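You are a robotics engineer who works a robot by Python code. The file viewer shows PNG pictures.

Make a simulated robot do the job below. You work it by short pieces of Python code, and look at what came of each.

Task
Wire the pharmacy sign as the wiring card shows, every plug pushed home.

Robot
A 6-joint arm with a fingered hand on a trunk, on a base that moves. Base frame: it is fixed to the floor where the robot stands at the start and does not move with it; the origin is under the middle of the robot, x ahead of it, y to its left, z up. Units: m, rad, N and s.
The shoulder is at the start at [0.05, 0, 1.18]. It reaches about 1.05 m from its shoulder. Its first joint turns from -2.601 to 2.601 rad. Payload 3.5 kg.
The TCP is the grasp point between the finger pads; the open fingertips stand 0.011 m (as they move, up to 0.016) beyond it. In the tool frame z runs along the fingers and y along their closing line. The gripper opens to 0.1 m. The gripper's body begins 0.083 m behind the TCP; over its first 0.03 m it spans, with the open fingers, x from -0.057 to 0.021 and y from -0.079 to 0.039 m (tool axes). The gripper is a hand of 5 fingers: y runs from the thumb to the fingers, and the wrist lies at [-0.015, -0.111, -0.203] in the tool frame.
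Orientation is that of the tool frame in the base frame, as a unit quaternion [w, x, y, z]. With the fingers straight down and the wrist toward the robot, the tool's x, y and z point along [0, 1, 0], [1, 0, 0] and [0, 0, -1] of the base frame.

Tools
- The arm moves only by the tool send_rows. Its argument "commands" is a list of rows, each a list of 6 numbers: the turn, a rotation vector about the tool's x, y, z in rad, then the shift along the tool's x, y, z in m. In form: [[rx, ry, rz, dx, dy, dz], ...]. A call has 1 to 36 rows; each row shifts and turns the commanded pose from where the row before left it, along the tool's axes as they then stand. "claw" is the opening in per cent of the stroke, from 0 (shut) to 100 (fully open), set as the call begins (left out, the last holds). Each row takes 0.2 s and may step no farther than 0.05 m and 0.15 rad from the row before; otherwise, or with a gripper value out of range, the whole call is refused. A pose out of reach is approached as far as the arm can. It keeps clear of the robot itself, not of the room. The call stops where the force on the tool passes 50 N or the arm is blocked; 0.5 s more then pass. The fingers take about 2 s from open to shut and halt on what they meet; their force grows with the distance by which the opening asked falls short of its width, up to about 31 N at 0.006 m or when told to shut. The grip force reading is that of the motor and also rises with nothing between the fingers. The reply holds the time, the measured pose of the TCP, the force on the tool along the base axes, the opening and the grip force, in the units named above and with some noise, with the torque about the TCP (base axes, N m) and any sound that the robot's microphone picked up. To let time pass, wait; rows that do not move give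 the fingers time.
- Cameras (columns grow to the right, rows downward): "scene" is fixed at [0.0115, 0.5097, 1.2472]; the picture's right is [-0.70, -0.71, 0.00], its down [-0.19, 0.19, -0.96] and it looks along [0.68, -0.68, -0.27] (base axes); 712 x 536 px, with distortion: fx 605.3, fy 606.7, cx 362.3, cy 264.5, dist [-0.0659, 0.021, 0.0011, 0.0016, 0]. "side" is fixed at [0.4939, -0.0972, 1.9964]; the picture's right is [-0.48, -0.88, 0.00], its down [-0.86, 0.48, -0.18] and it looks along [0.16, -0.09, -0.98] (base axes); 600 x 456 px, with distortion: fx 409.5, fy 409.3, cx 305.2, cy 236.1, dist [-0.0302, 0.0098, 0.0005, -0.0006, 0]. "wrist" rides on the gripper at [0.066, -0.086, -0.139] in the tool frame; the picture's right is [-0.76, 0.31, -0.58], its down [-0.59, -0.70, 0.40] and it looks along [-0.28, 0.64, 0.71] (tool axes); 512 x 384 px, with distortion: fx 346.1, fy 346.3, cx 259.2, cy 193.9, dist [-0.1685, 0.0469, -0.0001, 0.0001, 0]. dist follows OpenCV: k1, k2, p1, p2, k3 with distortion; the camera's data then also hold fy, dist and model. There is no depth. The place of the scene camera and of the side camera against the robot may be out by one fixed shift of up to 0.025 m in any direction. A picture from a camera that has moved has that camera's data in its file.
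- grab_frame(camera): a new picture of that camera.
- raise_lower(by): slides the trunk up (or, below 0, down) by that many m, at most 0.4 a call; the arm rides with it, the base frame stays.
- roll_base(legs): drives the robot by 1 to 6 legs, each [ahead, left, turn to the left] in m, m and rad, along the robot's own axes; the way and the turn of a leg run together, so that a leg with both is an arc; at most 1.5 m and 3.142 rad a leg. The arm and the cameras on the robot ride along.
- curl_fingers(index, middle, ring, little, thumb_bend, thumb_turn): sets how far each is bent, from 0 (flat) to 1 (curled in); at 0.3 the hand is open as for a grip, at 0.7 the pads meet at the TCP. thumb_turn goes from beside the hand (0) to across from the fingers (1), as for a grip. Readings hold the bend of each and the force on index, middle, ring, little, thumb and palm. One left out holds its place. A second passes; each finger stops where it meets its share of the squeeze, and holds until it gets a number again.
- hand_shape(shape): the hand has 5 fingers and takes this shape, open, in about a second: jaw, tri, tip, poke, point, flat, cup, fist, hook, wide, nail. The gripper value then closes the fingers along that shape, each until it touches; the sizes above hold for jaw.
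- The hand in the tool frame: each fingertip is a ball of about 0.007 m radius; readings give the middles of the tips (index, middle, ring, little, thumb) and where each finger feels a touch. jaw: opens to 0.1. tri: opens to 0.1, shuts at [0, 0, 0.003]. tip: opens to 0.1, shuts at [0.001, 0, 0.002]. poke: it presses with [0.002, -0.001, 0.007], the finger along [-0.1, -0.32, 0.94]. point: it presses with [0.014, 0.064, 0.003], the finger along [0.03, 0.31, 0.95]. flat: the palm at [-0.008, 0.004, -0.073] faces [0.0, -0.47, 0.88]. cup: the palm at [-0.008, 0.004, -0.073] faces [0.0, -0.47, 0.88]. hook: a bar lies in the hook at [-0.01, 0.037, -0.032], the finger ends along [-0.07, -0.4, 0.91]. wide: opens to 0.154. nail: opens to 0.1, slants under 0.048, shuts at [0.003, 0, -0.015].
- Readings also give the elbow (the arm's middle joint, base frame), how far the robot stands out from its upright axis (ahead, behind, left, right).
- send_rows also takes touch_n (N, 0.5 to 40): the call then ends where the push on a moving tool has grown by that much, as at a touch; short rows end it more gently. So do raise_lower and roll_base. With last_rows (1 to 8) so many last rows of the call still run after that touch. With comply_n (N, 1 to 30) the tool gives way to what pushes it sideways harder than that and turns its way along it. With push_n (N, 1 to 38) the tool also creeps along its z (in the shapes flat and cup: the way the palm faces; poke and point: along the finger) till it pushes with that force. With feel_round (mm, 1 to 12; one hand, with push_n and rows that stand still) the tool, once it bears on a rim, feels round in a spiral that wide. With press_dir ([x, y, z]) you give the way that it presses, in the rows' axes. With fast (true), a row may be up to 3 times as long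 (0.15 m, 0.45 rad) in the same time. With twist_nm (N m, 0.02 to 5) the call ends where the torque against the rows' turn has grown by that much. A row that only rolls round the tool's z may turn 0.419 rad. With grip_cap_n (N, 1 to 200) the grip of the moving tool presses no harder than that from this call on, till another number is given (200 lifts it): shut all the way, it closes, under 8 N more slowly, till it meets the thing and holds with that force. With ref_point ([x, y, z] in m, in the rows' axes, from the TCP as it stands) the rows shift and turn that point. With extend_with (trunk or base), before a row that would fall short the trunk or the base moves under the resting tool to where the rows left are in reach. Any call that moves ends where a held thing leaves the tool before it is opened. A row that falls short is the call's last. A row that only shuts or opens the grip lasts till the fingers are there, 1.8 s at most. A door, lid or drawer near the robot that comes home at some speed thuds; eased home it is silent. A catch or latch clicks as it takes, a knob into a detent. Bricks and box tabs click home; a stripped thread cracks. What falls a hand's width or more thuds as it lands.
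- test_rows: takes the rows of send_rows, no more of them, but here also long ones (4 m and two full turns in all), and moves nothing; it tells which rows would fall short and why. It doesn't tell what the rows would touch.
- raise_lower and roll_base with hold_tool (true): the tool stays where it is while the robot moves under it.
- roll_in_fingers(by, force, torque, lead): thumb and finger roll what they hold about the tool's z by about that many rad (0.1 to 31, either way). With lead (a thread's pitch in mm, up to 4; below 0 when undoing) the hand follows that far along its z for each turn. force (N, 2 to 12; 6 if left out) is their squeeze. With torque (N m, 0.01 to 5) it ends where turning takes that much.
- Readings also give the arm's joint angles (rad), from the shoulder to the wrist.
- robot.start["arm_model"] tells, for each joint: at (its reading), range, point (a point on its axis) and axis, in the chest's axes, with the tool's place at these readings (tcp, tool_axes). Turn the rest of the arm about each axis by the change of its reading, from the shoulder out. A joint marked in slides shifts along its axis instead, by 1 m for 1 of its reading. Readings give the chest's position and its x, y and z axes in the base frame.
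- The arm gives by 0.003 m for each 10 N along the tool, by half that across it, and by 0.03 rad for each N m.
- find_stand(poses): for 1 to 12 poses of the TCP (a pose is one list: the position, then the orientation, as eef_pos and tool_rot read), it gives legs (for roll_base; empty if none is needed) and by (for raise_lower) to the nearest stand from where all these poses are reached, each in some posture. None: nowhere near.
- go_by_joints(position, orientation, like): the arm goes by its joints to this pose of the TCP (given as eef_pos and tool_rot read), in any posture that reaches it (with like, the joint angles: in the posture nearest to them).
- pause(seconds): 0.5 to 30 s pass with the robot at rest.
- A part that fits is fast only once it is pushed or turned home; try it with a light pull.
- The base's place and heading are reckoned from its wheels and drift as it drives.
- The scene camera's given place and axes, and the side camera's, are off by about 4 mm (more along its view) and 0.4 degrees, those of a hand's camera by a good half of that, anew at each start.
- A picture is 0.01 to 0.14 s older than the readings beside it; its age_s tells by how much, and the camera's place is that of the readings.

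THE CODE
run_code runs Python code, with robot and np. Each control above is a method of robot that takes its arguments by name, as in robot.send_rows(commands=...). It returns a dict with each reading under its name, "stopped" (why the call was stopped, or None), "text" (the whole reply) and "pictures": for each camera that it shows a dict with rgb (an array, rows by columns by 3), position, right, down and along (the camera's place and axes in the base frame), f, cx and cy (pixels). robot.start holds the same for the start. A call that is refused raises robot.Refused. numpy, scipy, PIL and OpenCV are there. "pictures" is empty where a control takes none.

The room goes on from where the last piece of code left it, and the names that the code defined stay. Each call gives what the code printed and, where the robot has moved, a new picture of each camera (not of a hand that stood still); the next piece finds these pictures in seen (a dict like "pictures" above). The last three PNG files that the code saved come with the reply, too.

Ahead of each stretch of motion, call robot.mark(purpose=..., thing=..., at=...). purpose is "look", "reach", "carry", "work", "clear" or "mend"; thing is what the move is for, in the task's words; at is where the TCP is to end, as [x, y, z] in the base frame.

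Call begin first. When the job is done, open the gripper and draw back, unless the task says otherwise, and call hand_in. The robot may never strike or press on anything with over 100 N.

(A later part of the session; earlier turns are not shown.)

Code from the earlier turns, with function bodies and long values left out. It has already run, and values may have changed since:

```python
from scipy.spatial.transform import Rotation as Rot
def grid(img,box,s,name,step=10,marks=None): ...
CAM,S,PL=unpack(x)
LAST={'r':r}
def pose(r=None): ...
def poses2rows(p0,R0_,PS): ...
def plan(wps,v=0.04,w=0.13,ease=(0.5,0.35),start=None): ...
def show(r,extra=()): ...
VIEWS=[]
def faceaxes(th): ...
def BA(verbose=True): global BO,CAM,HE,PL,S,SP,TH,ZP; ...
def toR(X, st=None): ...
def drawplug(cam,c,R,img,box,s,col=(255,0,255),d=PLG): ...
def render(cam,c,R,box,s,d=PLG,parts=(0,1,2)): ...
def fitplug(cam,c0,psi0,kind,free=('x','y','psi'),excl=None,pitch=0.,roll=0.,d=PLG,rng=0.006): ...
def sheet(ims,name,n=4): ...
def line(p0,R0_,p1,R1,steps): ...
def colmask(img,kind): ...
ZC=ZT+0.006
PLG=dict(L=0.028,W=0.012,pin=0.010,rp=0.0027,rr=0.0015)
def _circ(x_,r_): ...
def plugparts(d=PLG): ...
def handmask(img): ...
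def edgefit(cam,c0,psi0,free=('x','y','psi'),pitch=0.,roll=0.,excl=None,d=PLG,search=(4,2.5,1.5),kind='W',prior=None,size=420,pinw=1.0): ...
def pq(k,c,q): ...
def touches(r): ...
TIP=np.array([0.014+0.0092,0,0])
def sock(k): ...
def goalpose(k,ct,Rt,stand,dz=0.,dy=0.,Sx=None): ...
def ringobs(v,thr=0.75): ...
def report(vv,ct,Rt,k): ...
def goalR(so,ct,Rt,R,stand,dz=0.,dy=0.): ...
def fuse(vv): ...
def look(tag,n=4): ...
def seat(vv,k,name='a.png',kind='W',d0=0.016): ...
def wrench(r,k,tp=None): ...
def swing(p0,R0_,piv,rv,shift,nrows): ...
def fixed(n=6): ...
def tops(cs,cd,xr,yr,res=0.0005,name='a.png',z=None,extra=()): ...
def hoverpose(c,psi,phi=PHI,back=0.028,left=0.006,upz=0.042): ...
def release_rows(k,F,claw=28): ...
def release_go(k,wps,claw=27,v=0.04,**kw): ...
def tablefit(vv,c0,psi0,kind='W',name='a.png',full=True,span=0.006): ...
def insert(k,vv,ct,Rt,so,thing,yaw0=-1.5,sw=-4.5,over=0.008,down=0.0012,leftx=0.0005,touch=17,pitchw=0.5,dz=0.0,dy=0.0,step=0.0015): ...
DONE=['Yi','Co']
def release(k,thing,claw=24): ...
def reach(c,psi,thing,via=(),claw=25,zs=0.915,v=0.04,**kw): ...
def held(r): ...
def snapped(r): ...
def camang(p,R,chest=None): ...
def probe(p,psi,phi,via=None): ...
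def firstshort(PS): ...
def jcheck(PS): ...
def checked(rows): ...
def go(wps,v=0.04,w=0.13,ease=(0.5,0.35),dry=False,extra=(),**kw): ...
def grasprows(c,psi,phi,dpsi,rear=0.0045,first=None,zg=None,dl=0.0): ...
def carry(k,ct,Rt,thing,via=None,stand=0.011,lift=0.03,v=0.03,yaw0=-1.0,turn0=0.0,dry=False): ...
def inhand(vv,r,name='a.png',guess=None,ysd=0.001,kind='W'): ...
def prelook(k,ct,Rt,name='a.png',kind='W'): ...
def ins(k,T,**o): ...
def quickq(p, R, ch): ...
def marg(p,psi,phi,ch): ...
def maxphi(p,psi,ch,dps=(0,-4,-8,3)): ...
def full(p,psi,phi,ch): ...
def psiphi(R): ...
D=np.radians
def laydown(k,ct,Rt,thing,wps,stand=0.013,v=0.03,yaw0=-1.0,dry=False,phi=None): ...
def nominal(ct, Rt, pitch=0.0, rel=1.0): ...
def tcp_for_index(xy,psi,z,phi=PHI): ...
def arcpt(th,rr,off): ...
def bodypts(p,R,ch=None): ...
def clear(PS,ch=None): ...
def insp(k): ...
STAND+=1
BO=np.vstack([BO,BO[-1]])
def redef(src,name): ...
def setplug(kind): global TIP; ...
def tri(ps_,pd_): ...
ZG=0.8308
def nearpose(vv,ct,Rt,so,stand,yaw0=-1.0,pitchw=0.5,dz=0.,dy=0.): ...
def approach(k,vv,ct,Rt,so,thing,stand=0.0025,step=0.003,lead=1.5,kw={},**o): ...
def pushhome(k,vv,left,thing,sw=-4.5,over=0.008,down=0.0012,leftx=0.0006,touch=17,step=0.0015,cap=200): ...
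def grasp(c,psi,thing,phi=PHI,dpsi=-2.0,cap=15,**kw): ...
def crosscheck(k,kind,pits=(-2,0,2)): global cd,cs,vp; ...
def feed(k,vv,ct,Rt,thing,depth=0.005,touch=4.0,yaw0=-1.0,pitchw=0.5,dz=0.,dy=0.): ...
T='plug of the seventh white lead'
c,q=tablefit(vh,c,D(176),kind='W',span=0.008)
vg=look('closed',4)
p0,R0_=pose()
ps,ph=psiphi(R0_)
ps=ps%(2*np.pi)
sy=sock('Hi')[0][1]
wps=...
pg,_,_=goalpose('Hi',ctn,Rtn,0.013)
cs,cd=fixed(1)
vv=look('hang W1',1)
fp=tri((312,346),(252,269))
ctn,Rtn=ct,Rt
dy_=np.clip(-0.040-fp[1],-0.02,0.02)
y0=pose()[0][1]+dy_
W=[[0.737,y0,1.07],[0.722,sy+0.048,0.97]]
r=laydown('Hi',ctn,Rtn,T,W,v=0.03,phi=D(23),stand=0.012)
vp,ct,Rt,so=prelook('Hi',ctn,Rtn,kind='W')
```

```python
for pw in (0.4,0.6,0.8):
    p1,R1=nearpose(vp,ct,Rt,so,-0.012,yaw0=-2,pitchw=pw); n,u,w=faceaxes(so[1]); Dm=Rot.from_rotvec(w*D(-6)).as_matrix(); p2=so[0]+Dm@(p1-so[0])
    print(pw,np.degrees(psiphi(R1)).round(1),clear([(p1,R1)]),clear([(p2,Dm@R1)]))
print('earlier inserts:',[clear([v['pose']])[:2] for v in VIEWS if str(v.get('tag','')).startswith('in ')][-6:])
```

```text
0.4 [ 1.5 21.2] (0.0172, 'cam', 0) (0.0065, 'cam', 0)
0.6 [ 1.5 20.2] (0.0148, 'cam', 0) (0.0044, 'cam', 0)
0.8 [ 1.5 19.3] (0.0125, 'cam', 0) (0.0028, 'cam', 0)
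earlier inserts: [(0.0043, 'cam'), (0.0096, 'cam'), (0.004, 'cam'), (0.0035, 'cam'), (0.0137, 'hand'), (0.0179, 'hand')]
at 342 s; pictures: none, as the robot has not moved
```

```python
def feed(k,vv,ct,Rt,thing,depth=0.005,touch=4.0,yaw0=-1.0,pitchw=0.5,dz=0.,dy=0.):
    so=report(vv,ct,Rt,k); n,u,w=faceaxes(so[1]); p0,R0_=vv['pose']; d0=float((so[0]-(p0+R0_@(ct+Rt@TIP)))@n)
    st=min(d0,0.0025); p1,R1=nearpose(vv,ct,Rt,so,st,yaw0=yaw0,pitchw=pitchw,dz=dz,dy=dy); m=int(np.ceil((st+depth)/0.0014))
    m0=max(1,int(np.ceil(np.linalg.norm(p1-p0)/0.003))); al=((p1-p0)@n)*n; g=lambda f:min(1,f*1.4)
    PS=[(p0+al*f+(p1-p0-al)*g(f),R0_@Rot.from_rotvec(g(f)*Rot.from_matrix(R0_.T@R1).as_rotvec()).as_matrix()) for f in np.arange(1,m0+1)/m0]+[(p1+n*d,R1) for d in np.arange(1,m+1)*(st+depth)/m]
    robot.mark(purpose='work',thing=thing,at=[float(a) for a in p1+n*(st+PLG['pin'])])
    r=show(robot.send_rows(commands=poses2rows(p0,R0_,PS),touch_n=touch),('fingertips','finger forces'))
    v2=look('half '+k,3); p,R=v2['pose']; got=float((p+R@(ct+Rt@TIP)-so[0])@n); print('depth %.1f'%(got*1000),'F',r['ft_force']); return r,v2,got
r,v2,got=feed('Hi',vp,ct,Rt,T,depth=0.0048,yaw0=-1.5,pitchw=0.6)
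if got>0.0032 and abs(r['ft_force'][0])<4.5: r=pushhome('Hi',v2,PLG['pin']-got,T,sw=-5.5,over=0.0075)
else: grid(v2['rgb'],(170,200,290,300),6,'b.png')
```

```text
socket seen - model [-0.9  0.1  0. ]
tip - socket: ahead -10.7 left -2.1 up 1.4 mm; axis yaw -4.7 pitch 4.8
t 344.4 stop None p [ 0.7657 -0.1522  0.8705] psi 2.1 phi 20.2 F [-3.2, 0.2, 0.6] gap 0.0123 grip 20.0
    finger forces: [12.9, 0.0, 0.0, 0.0, 12.6, 0.1]
    fingertips: [[0.001, 0.0144, 0.0028], [-0.0085, -0.015, -0.049], [-0.023, -0.0194, -0.055], [-0.0318, -0.0167, -0.0627], [0.0032, -0.006, 0.0014]]
    touch: [[0.0008, 0.0107, 0.0034], -, -, -, [0.0023, -0.0012, 0.0032]]
    joints allow a turn about the tool's z of: [1.222, -1.396]
depth 3.7 F [-3.2, 0.2, 0.6]
t 346.5 stop None p [ 0.7768 -0.1513  0.8716] psi -3.6 phi 20.3 F [-13.0, -1.8, 2.5] gap 0.0071 grip 30.9
    finger forces: [28.8, 0.0, 0.0, 0.0, 26.9, 0.0]
    fingertips: [[0.0006, 0.0159, 0.0031], [-0.0085, -0.015, -0.049], [-0.023, -0.0194, -0.055], [-0.0318, -0.0167, -0.0627], [-0.0006, -0.0033, 0.0021]]
    touch: [[0.0005, 0.0131, 0.0032], -, -, -, [0.0005, 0.0018, 0.0016]]
    joints allow a turn about the tool's z of: [1.047, -1.571]
    heard: snap
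on tool: F(n,left,up) [-12.9  -2.3   2.5] M at mouth [-0.008 -0.025  0.022]
at 347 s; pictures: scene, wrist, side, b.png
```

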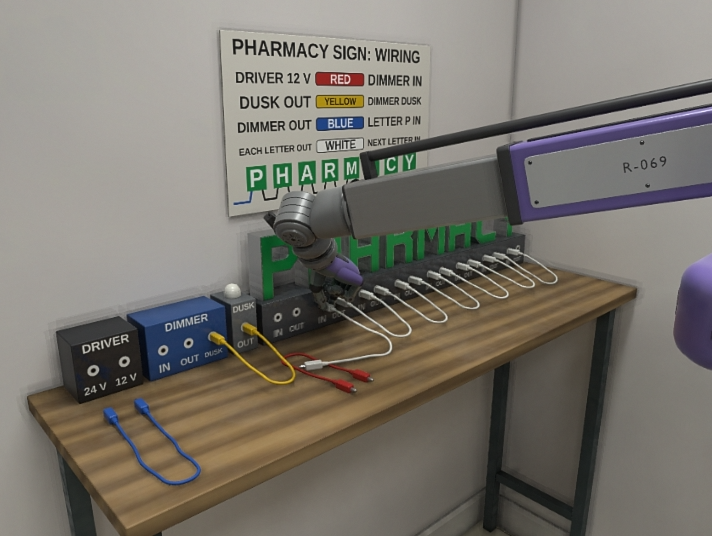

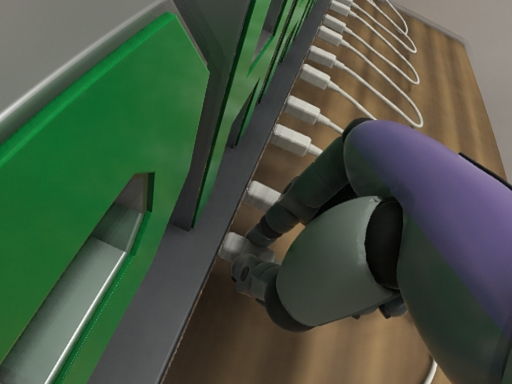

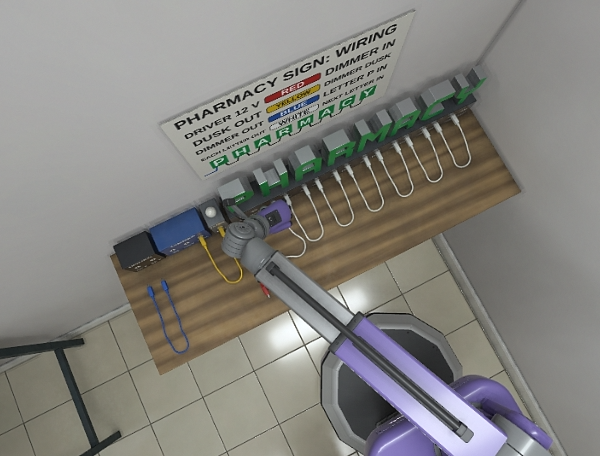

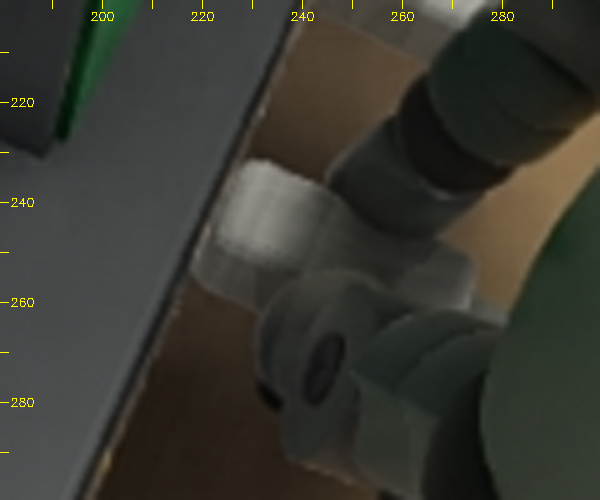

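```python
r=release('Hi',T,claw=22); print(DONE)
cs,cd=fixed(); tops(cs,cd,(0.55,0.78),(0.07,-0.19)); grid(cs['rgb'],(275,340,355,395),10,'b.png')
ch=np.array(LAST['r']['chest position']); c=np.array([0.665,-0.04,ZC])
for psi,phi,back,left,upz in ((68,27,0.016,-0.002,0.036),(60,27,0.018,-0.002,0.038),(55,26,0.02,0.0,0.038)):
    hp=hoverpose(c,D(psi),phi=D(phi),back=back,left=left,upz=upz); print(psi,phi,back,left,np.round(hp[:3],3),full(hp[:3],psi,phi,ch),marg(hp[:3],psi,phi,ch))
```

```text
t 348.0 stop None p [ 0.7684 -0.1545  0.8846] psi -3.2 phi 20.5 F [0.1, -0.3, 0.9] gap 0.0275 grip 0.0
    finger forces: [0.0, 0.0, 0.1, 0.1, 0.1, 0.0]
    joints allow a turn about the tool's z of: [1.047, -1.571]
['Yi', 'Co', 'Ci', 'A2o', 'A2i', 'Mo', 'Mi', 'Ro', 'Ri', 'A1o', 'A1i', 'Ho', 'KOUT', 'DDUSK', 'Hi']
68 27 0.016 -0.002 [ 0.659 -0.061  0.868] (array([-0.32,  1.21,  0.  ,  0.01, -0.27, -0.45,  1.06]), 145) (np.float64(0.037396929236338805), np.int64(2))
60 27 0.018 -0.002 [ 0.655 -0.062  0.87 ] (array([-0.37,  1.21,  0.  ,  0.  , -0.51, -0.52,  1.41]), 155) (np.float64(0.020071692826784948), np.int64(2))
55 26 0.02 0.0 [ 0.65  -0.061  0.87 ] (array([-0.41,  1.22,  0.  ,  0.  , -0.62, -0.6 ,  1.58]), 161) (np.float64(0.022138340616796037), np.int64(2))
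at 348 s; pictures: scene, wrist, side, a.png, b.png
```

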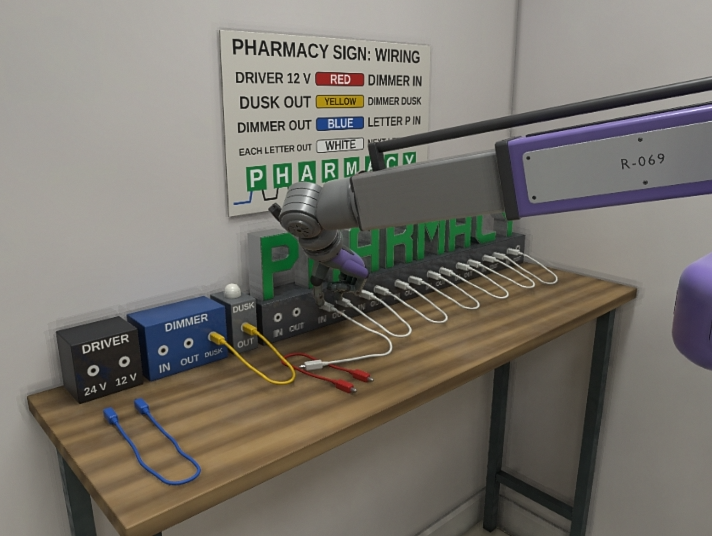

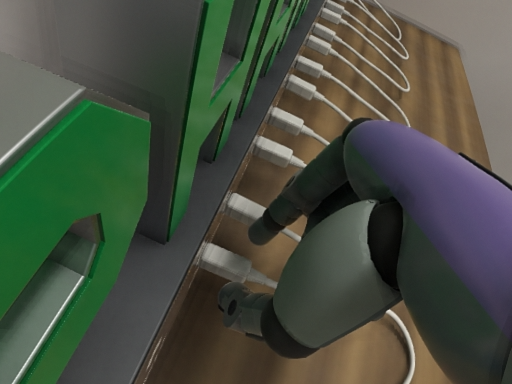

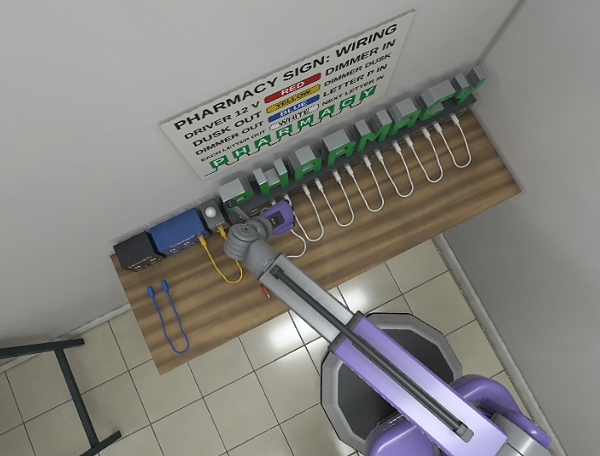

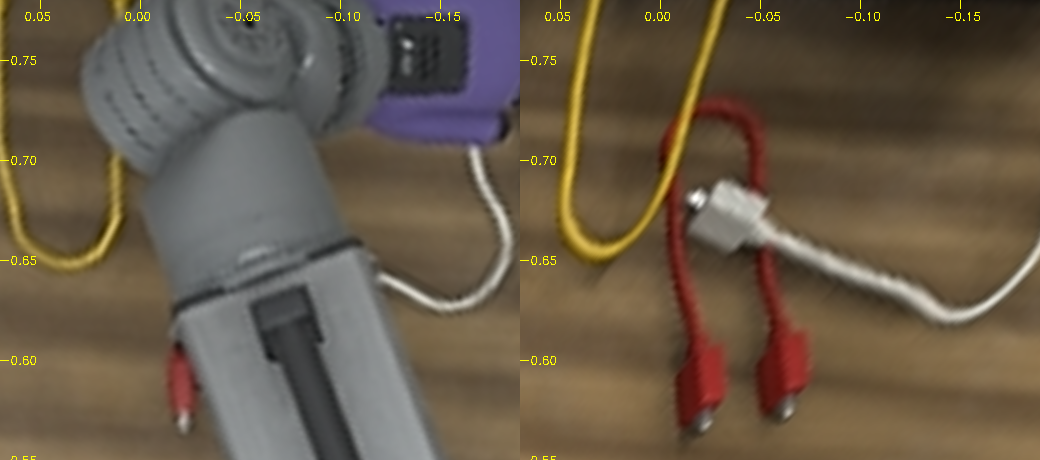

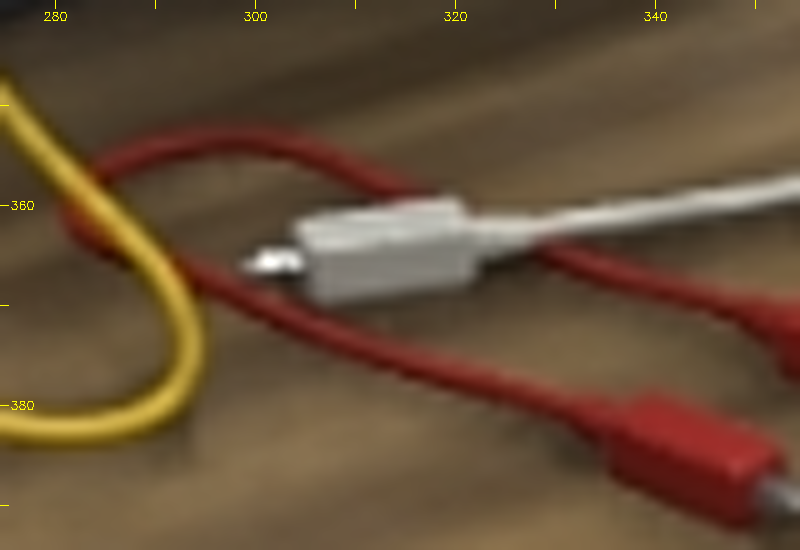

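```python
T='second plug of the seventh white lead'
c=np.array([0.671,-0.038,ZC]); hp=hoverpose(c,D(61),phi=D(27),back=0.019,left=-0.001,upz=0.038)
p0,R0_=pose(); ps,ph=psiphi(R0_)
wps=[[0.744,-0.148,0.915,ps+D(4),ph+D(2)],[0.695,-0.09,0.908,D(44),D(26)],hp]
PS=plan(wps)[1]; print(clear(PS)); go(wps,dry=True); assert jcheck(PS)[0][0]>0.01
robot.mark(purpose='reach',thing=T,at=[float(c[0]),float(c[1]),ZG])
r=go(wps,claw=24)
vh=look('hover W1b'); BA(False); print(BO[-1],list(vh['rings'])); c,q=tablefit(vh,c,D(63),kind='W',span=0.01)
```

```text
(0.052, 'hand', 0)
10 rows ((0.043, 2, array([ 0.66, -0.06,  0.87])), array([-0.37,  1.22,  0.  ,  0.01, -0.48, -0.52,  1.37]), 0.13)
every row is in reach
t 350.6 stop None p [ 0.6593 -0.0609  0.8708] psi 60.8 phi 26.9 F [0.3, -0.2, -0.6] gap 0.0261 grip 0.0
    joints allow a turn about the tool's z of: [2.269, -0.175]
[ 0.0001 -0.0016 -0.0002] ['Pi', 'Po']
table [ 0.6723 -0.0348  0.8265] psi 64.4 pitch -0.2 roll 2.1 [28.0, 12.0, 9.2, 2.7, 2.6] 103 0.04
at 351 s; pictures: scene, wrist, side, a.png
```

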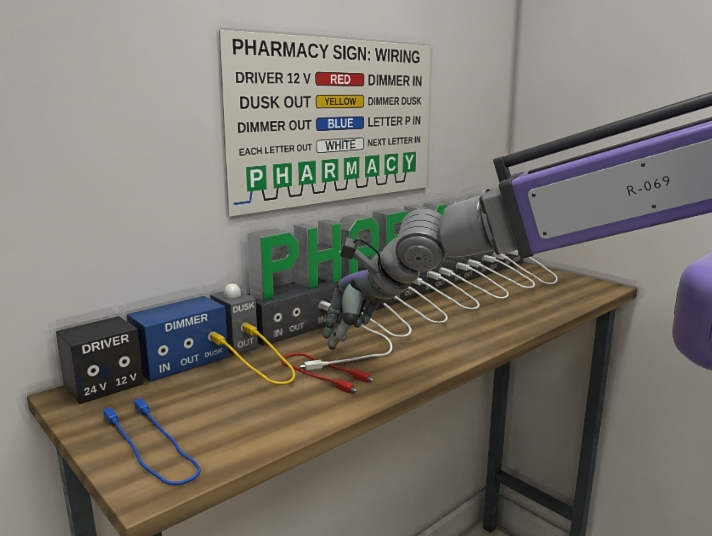

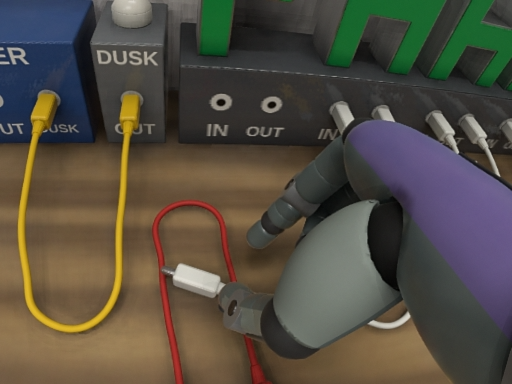

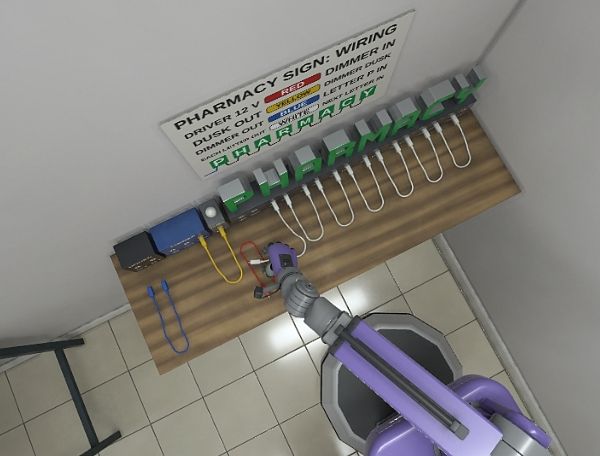

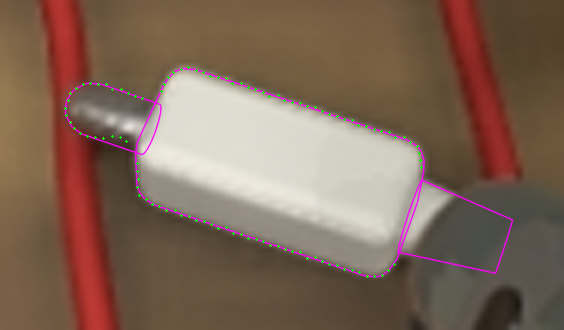

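```python
r=grasp(c,q['psi'],T,phi=D(27),dpsi=-1.5,rear=0.002)
vg=look('closed',4); ct,Rt,im=inhand(vg,r,kind='W',name='c.png'); ctn,Rtn=nominal(ct,Rt,rel=-1)
ft=np.array(r['fingertips']); assert min(r['finger forces'][0],r['finger forces'][4])>4 and 0.017<ft[0,1]-ft[4,1]<0.026 and abs(ft[0,0]-ft[4,0])<0.004
carry('Po',ctn,Rtn,T,turn0=-8,lift=0.05,stand=0.011,dry=True)
```

```text
t 351.8 stop None p [ 0.6685 -0.0363  0.8328] psi 63.2 phi 27.2 F [-0.3, -0.4, 0.6] gap 0.0264 grip 0.0
    finger forces: [0.1, 0.1, 0.1, 0.1, 0.9, 0.0]
    touch: [-, -, -, -, [-0.0062, -0.0203, 0.0107]]
    joints allow a turn about the tool's z of: [2.269, -0.175]
aimed [ 0.669  -0.038   0.8308]
t 353.2 stop None p [ 0.6674 -0.0366  0.8325] psi 63.2 phi 27.1 F [-1.3, -0.7, 3.3] gap 0.0152 grip 4.4
    mean force: [-0.87, 0.41, 2.35]
    finger forces: [1.1, 0.0, 0.1, 0.1, 3.9, 0.0]
    fingertips: [[0.0012, 0.0154, 0.0022], [-0.0082, -0.0122, -0.0324], [-0.0238, -0.0177, -0.041], [-0.0332, -0.0165, -0.049], [0.0012, -0.01, 0.0025]]
    touch: [[0.0003, 0.009, 0.0032], -, -, -, [-0.0015, -0.0095, 0.0106]]
    joints allow a turn about the tool's z of: [2.269, -0.175]
t 353.7 stop None p [ 0.6687 -0.0366  0.8315] psi 63.2 phi 27.1 F [0.1, -0.1, 0.6] gap 0.0074 grip 6.8
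    mean force: [-0.34, -0.05, 1.99]
    finger forces: [10.4, 0.1, 0.0, 0.0, 11.9, 0.0]
    fingertips: [[0.0025, 0.0133, 0.0027], [-0.009, -0.0125, -0.0365], [-0.0233, -0.0181, -0.0435], [-0.0313, -0.0175, -0.0531], [0.0021, -0.0091, 0.0032]]
    touch: [[0.0008, 0.0087, 0.0032], -, -, -, [0.0002, -0.0042, 0.0037]]
held [ 0.6736 -0.033   0.8261] psi 70.2 pitch 2.1 roll 1.1 [28.0, 12.0, 9.2, 2.7, 2.6] 78 0.17
   rel yaw 7.0 pinch in plug [-2.   0.3  3.6]
11 rows ((0.163, 2, array([ 0.672, -0.04 ,  0.86 ])), array([-0.46,  1.32,  0.  ,  0.18, -0.79, -1.36,  2.41]), 0.15)
every row is in reach
at 354 s; pictures: scene, wrist, side, c.png
```

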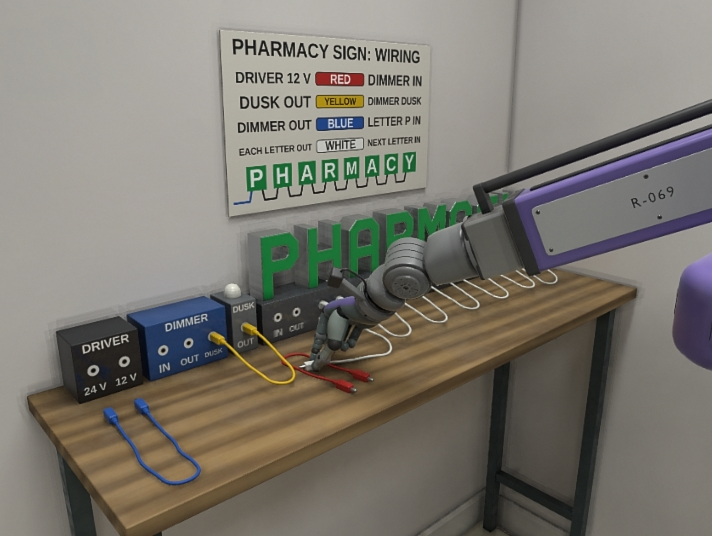

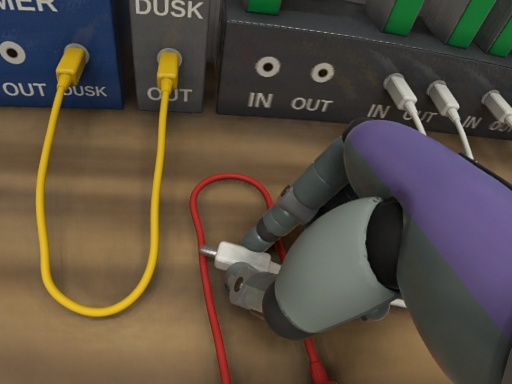

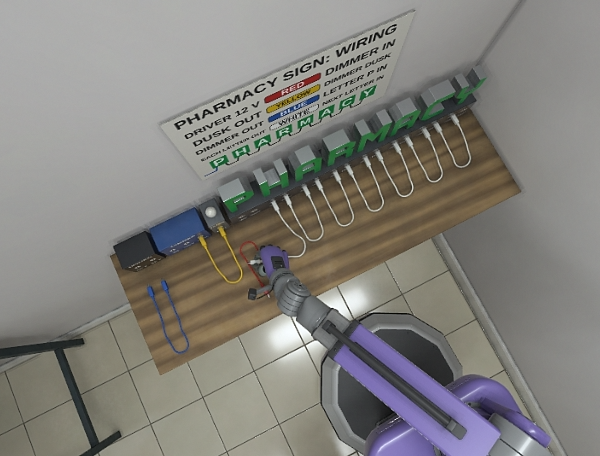

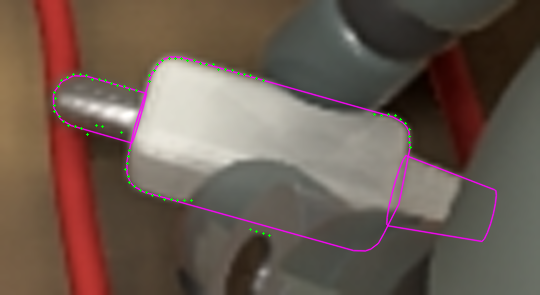

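```python
ctn,Rtn=nominal(ct,Rt,rel=2,pitch=0)
r=carry('Po',ctn,Rtn,T,turn0=-8,lift=0.05,stand=0.011)
vp,ct,Rt,so=prelook('Po',ctn,Rtn,kind='W')
```

```text
t 356.6 stop None p [ 0.757  -0.0988  0.8716] psi -5.3 phi 26.2 F [0.5, -0.1, -0.2] gap 0.0079 grip 6.9
    finger forces: [6.5, 0.1, 0.0, 0.1, 6.5, 0.0]
    fingertips: [[0.001, 0.0134, 0.0035], [-0.0079, -0.0166, -0.0485], [-0.0223, -0.0194, -0.0545], [-0.0319, -0.0167, -0.0632], [0.0007, -0.0089, 0.0032]]
    touch: [[0.0014, 0.0081, 0.0024], -, -, -, [0.0014, -0.0042, 0.0033]]
    joints allow a turn about the tool's z of: [0.873, -1.745]
held [ 0.7619 -0.1014  0.8654] psi 0.3 pitch 3.1 roll 1.2 [28.0, 12.0, 9.2, 2.7, 2.6] 63 0.05
   rel yaw 5.7 pinch in plug [-2.   0.4  3.9]
socket seen - model [ 0.2 -0.2  0. ]
tip - socket: ahead -11.2 left -0.8 up 1.8 mm; axis yaw 2.6 pitch 3.1
at 357 s; pictures: scene, wrist, side, a.png
```

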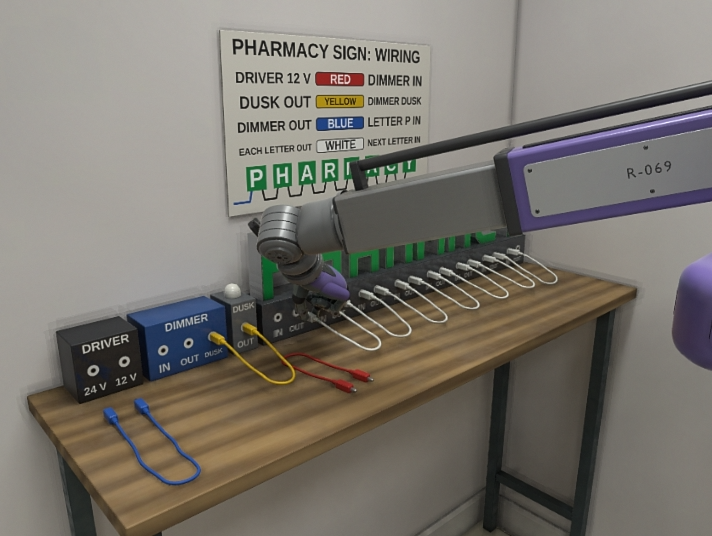

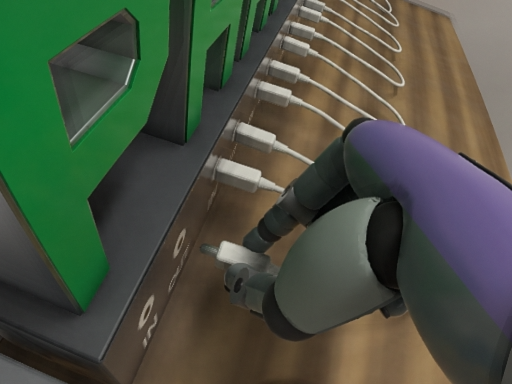

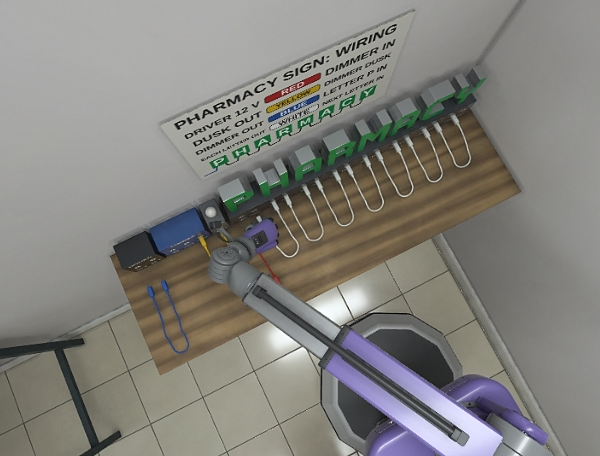

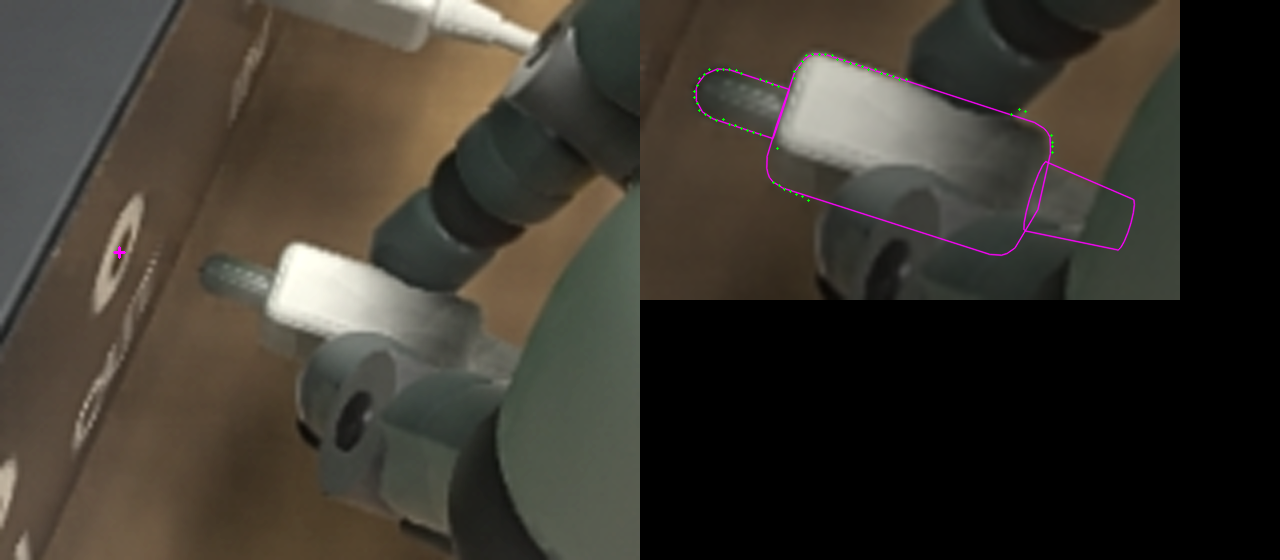

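```python
p1,R1=nearpose(vp,ct,Rt,so,-0.012,yaw0=-0.5,pitchw=0.3); n,u,w=faceaxes(so[1]); Dm=Rot.from_rotvec(w*D(-5)).as_matrix(); p2=so[0]+Dm@(p1-so[0])
cl=clear([(p2,Dm@R1)]); print(np.degrees(psiphi(Dm@R1)).round(1),cl); assert cl[0]>0.001
r,v2,got=feed('Po',vp,ct,Rt,T,depth=0.0048,yaw0=-0.5,pitchw=0.3,dz=0.0004,dy=0.0002)
if got>0.0032 and abs(r['ft_force'][0])<4.5: r=pushhome('Po',v2,PLG['pin']-got,T,sw=-5,over=0.0075)
else: grid(v2['rgb'],(170,200,290,300),6,'b.png')
```

```text
[-13.5  25.1] (0.0213, 'hand', 0)
socket seen - model [ 0.2 -0.2  0. ]
tip - socket: ahead -11.2 left -0.8 up 1.8 mm; axis yaw 2.6 pitch 3.1
t 359.5 stop stopped in row 10: the force on the tool changed by as much as was asked; the commanded pose now lies on the row's line, as far along as the tool got p [ 0.7707 -0.0964  0.8714] psi -8.5 phi 24.9 F [-1.7, 0.6, 0.9] gap 0.0052 grip 14.4
    finger forces: [14.2, 0.0, 0.1, 0.0, 14.3, 0.0]
    fingertips: [[0.0011, 0.0108, 0.0029], [-0.0079, -0.0166, -0.0485], [-0.0223, -0.0194, -0.0545], [-0.0319, -0.0167, -0.0632], [0.0016, -0.0103, 0.0029]]
    touch: [[0.0011, 0.0071, 0.0034], -, -, -, [0.0025, -0.0053, 0.0028]]
    joints allow a turn about the tool's z of: [0.698, -1.745]
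    stopped in row 10: the force on the tool changed by as much as was asked; the commanded pose now lies on the row's line, as far along as the tool got
depth 2.7 F [-1.7, 0.6, 0.9]
at 360 s; pictures: scene, wrist, side, b.png
```

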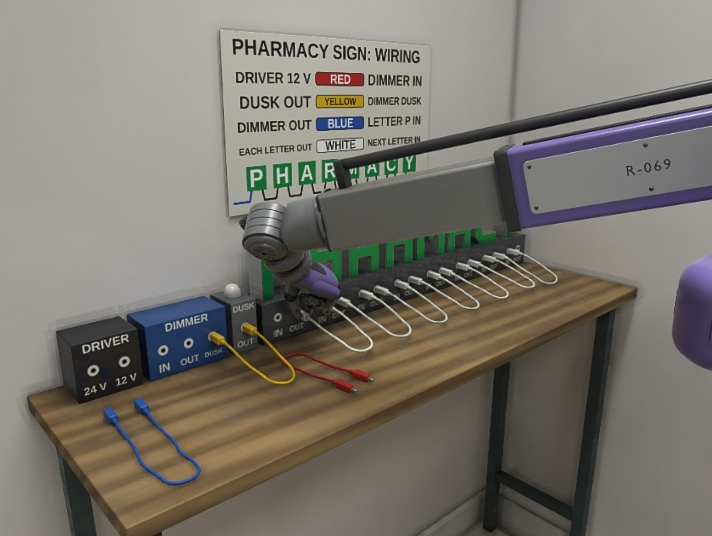

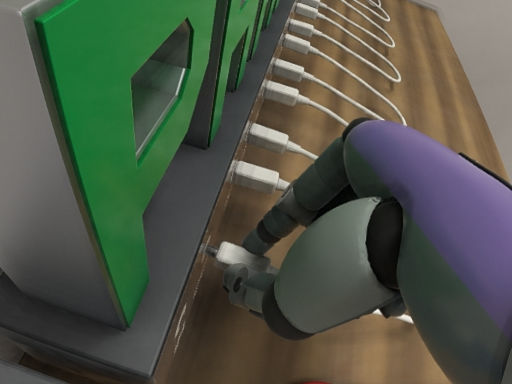

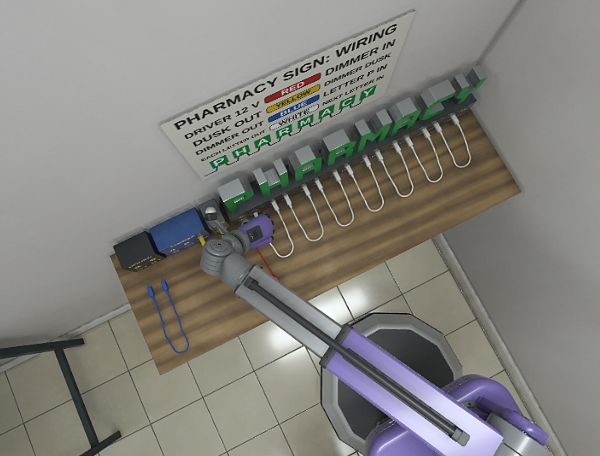

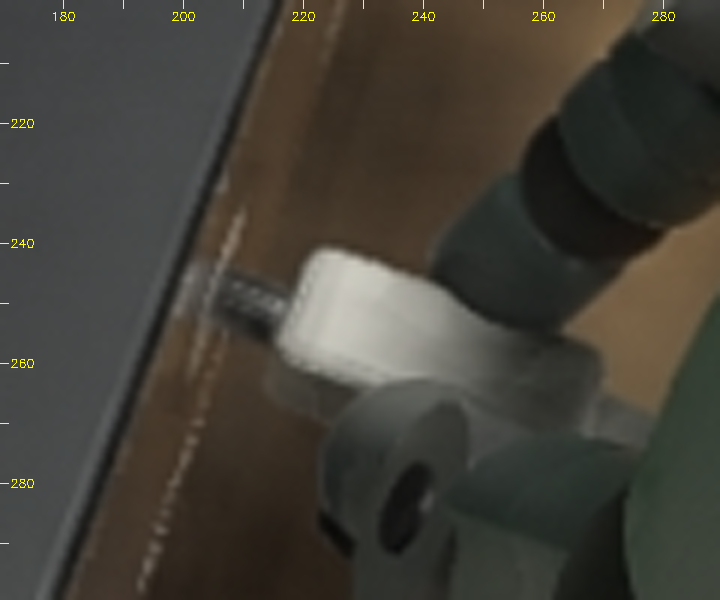

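```python
r=pushhome('Po',v2,PLG['pin']-got,T,sw=-5,over=0.0075); print(DONE)
```

```text
t 361.8 stop None p [ 0.7813 -0.0961  0.8706] psi -13.6 phi 24.7 F [-13.9, 0.7, 1.0] gap 0.0085 grip 31.1
    finger forces: [27.9, 0.1, 0.0, 0.0, 27.5, 0.1]
    fingertips: [[0.0012, 0.0137, 0.0024], [-0.0079, -0.0166, -0.0485], [-0.0223, -0.0194, -0.0545], [-0.0319, -0.0167, -0.0632], [-0.0009, -0.0057, 0.0014]]
    touch: [[0.0002, 0.0112, 0.0027], -, -, -, [-0.0005, -0.0014, 0.0019]]
    joints allow a turn about the tool's z of: [0.698, -1.92]
    heard: snap
on tool: F(n,left,up) [-13.9   0.1   1. ] M at mouth [ 0.002 -0.026  0.004]
['Yi', 'Co', 'Ci', 'A2o', 'A2i', 'Mo', 'Mi', 'Ro', 'Ri', 'A1o', 'A1i', 'Ho', 'KOUT', 'DDUSK', 'Hi', 'Po']
at 362 s; pictures: scene, wrist, side, b.png
```

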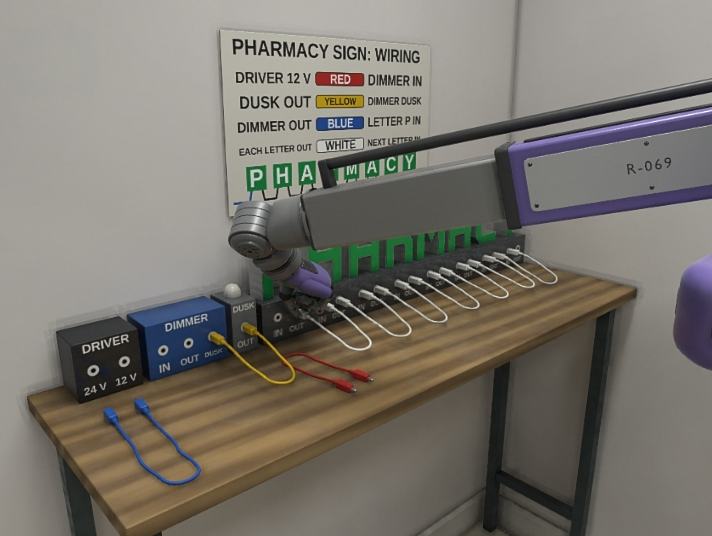

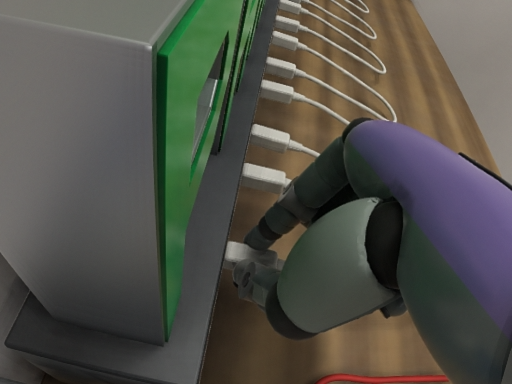

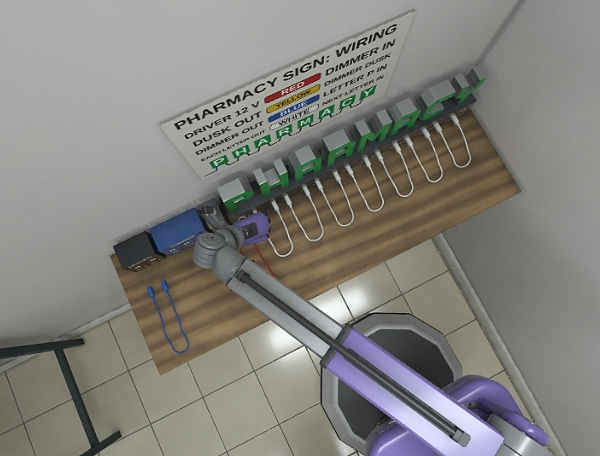

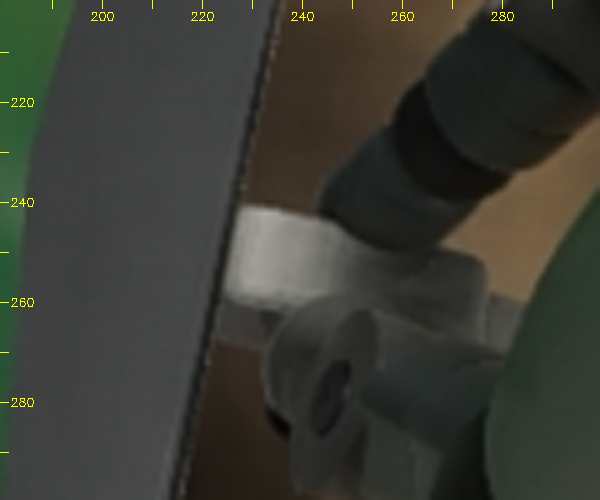

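```python
r=release('Po',T,claw=22)
cs,cd=fixed(); tops(cs,cd,(0.52,0.80),(0.32,-0.14))
jobs={'Bbhov':([0.705,0.226,0.872],0,24),'Bb':([0.731,0.222,0.83],-2,24),'DOUT':(insp('DOUT'),-10,24),'hangR':([0.748,0.235,1.125],-3,16),'DIN':(insp('DIN'),-10,14),'Rhov2':([0.655,0.225,0.87],65,26),'Rgr':([0.67,0.25,0.83],65,26),'12V':(insp('12V'),-10,26),'Ba':([0.738,0.263,0.83],-2,28),'Pi':(insp('Pi'),-10,24)}
for bx in (0.03,0.05,0.07,0.09):
  for by in (-0.22,-0.19,-0.16,-0.13):
    ch_=np.array([bx,by,1.214]); bad={}
    for k,(p,ps_,ph_) in jobs.items():
        m,i=marg(p,ps_,ph_,ch_)
        if m<0.01: bad[k]=(round(float(m),2),int(i))
    print(bx,by,'red phi',[[ph for ph in (28,26,24,22,20,18,16,14,12) if marg([0.598,-0.02,0.83],ps_,ph,ch_)[0]>0.0][:1] for ps_ in (180,176,172)],bad)
```

```text
t 363.3 stop None p [ 0.7735 -0.0963  0.8858] psi -13.4 phi 24.9 F [0.7, -0.4, -0.6] gap 0.0235 grip 0.1
    finger forces: [0.0, 0.1, 0.1, 0.1, 0.0, 0.0]
    joints allow a turn about the tool's z of: [0.698, -1.92]
0.03 -0.22 red phi [[20], [22], [26]] {'Bb': (-0.01, 2), 'hangR': (-0.12, 2), 'DIN': (-0.15, 2), '12V': (-0.24, 2), 'Ba': (-0.15, 2)}
0.03 -0.19 red phi [[18], [20], [24]] {'hangR': (-0.02, 2), 'DIN': (-0.06, 2), '12V': (-0.14, 2), 'Ba': (-0.04, 2)}
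0.03 -0.16 red phi [[16], [18], [22]] {'12V': (-0.05, 2)}
0.03 -0.13 red phi [[16], [18], [20]] {}
0.05 -0.22 red phi [[20], [24], [26]] {'hangR': (-0.05, 2), 'DIN': (-0.07, 2), '12V': (-0.16, 2), 'Ba': (-0.08, 2)}
0.05 -0.19 red phi [[18], [22], [24]] {'12V': (-0.07, 2)}
0.05 -0.16 red phi [[18], [20], [22]] {}
0.05 -0.13 red phi [[16], [18], [20]] {}
0.07 -0.22 red phi [[22], [24], [28]] {'DIN': (0.01, 2), '12V': (-0.09, 2), 'Ba': (-0.02, 2)}
0.07 -0.19 red phi [[20], [22], [24]] {'12V': (0.01, 2)}
0.07 -0.16 red phi [[18], [20], [22]] {}
0.07 -0.13 red phi [[18], [18], [20]] {}
0.09 -0.22 red phi [[22], [24], [28]] {'12V': (-0.02, 2)}
0.09 -0.19 red phi [[20], [22], [26]] {}
0.09 -0.16 red phi [[18], [20], [24]] {}
0.09 -0.13 red phi [[18], [20], [22]] {}
at 363 s; pictures: scene, wrist, side, a.png
```

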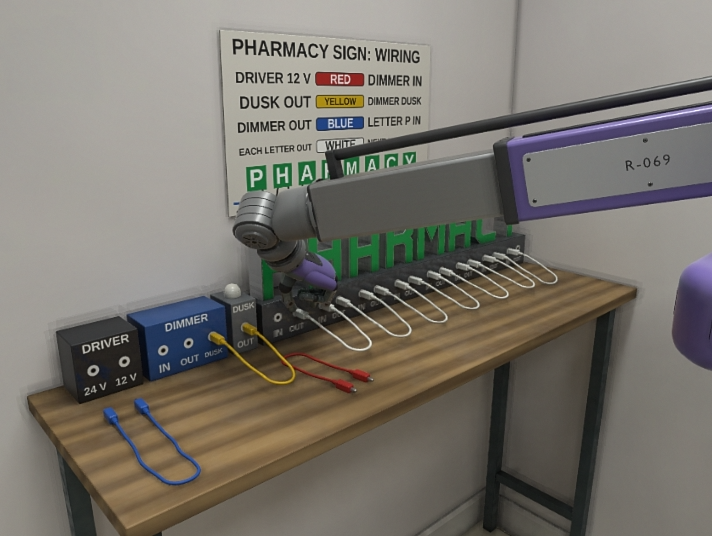

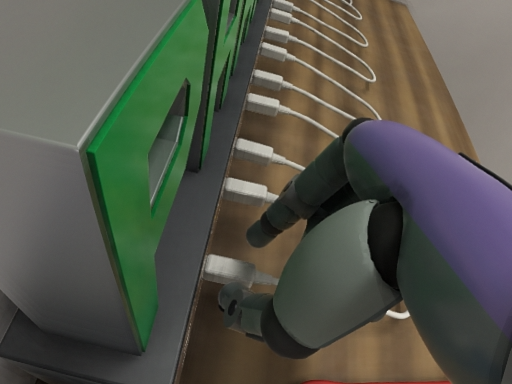

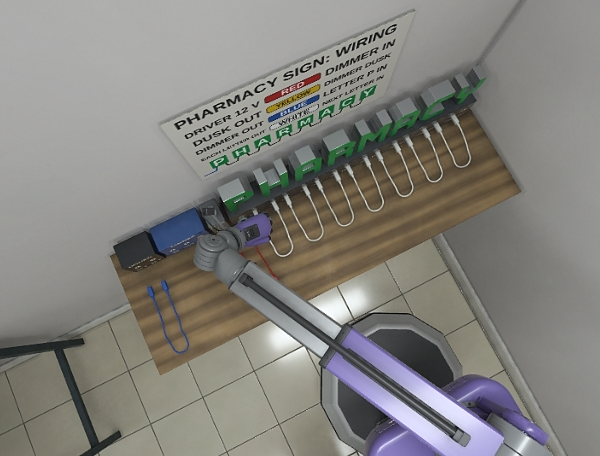

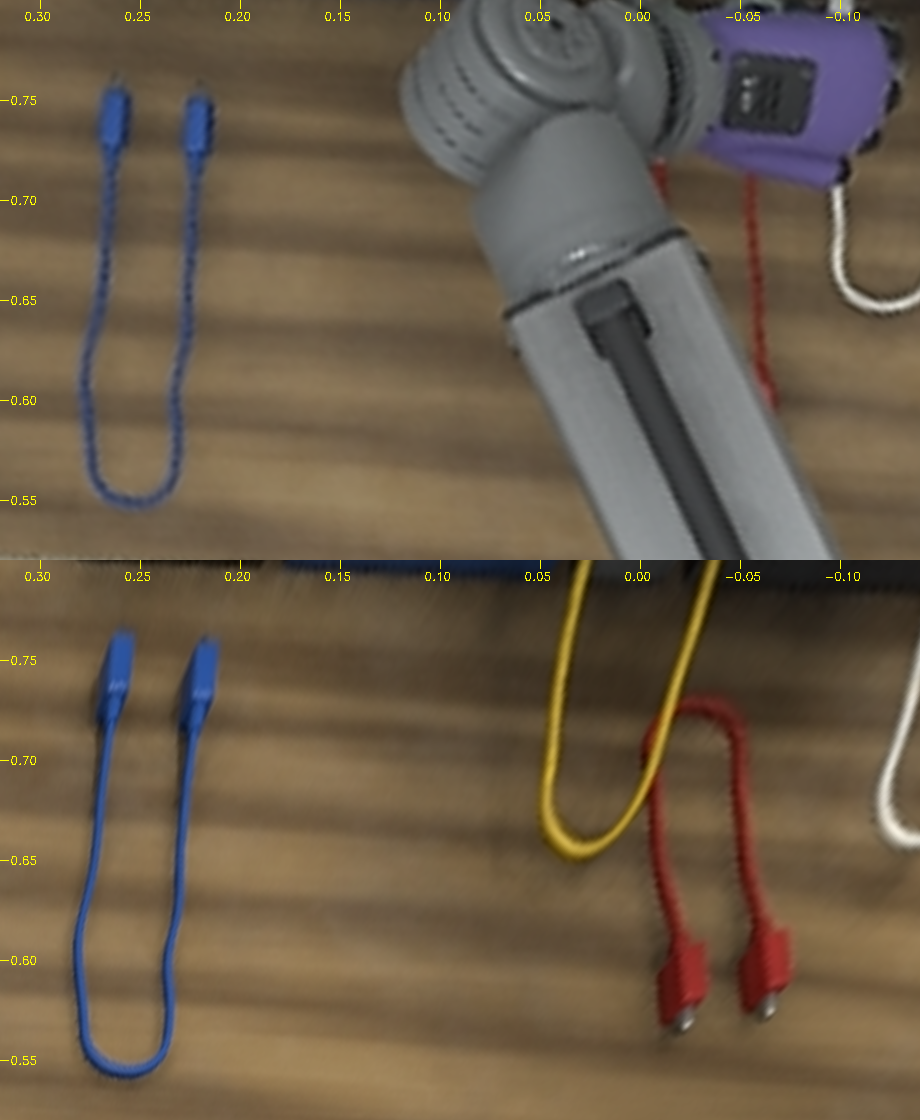

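```python
print([ (k,v) for k,v in LAST['r'].items() if 'out' in k])
T='blue lead, first plug'
c=toR(PL['Bb']); hp=hoverpose(c,D(-1),phi=D(27),back=0.024,left=0.004,upz=0.042); leg=np.array([0.042,0.088,0])
h0=[*(np.array(hp[:3])-leg),hp[3],hp[4]]; p0,R0_=pose(); ps,ph=psiphi(R0_)
wps=[[0.745,-0.085,0.922,ps+D(3),ph],[0.675,0.06,0.925,D(-3),D(27)],h0]
PS=plan(wps)[1]; print(clear(PS),jcheck(PS)); assert jcheck(PS)[0][0]>0
robot.mark(purpose='reach',thing=T,at=[float(c[0]),float(c[1]),ZG])
r=go(wps,claw=24,v=0.045)
r=show(robot.roll_base(legs=[[float(leg[0]),float(leg[1]),0]])); print(r['chest position'])
STAND+=1; BO=np.vstack([BO,BO[-1]]); vh=look('hover Bb'); BA(False); print(BO[-1], list(vh['rings']))
c,q=tablefit(vh,toR(PL['Bb']),D(-1),kind='B',span=0.008)
```

```text
[("joints allow a turn about the tool's z of", [0.698, -1.92]), ('stands out', [0.778, 0.35, 0.366, 0.31])]
(0.045, 'hand', 0) ((0.356, 5, array([0.664, 0.138, 0.874])), array([-0.83,  1.34,  0.  ,  0.24, -0.74, -1.61,  2.65]), 0.06)
t 365.5 stop None p [0.6642 0.1371 0.8724] psi -1.4 phi 27.3 F [-0.2, -0.6, -0.3] gap 0.0241 grip 0.1
    joints allow a turn about the tool's z of: [0.349, -2.094]
t 366.9 stop None p [0.7058 0.2247 0.8732] psi -1.3 phi 27.3 F [0.5, 0.9, 0.6] gap 0.0241 grip 0.0
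[0.0753, -0.1743, 1.2129]
[ 0.0007 -0.0011 -0.0006] ['Pi', '24V', '12V', 'DIN', 'DOUT']
table [0.7363 0.2207 0.8265] psi -5.7 pitch -0.6 roll -0.9 [28.0, 12.0, 9.2, 2.7, 2.6] 93 0.07
at 367 s; pictures: scene, wrist, side, a.png
```

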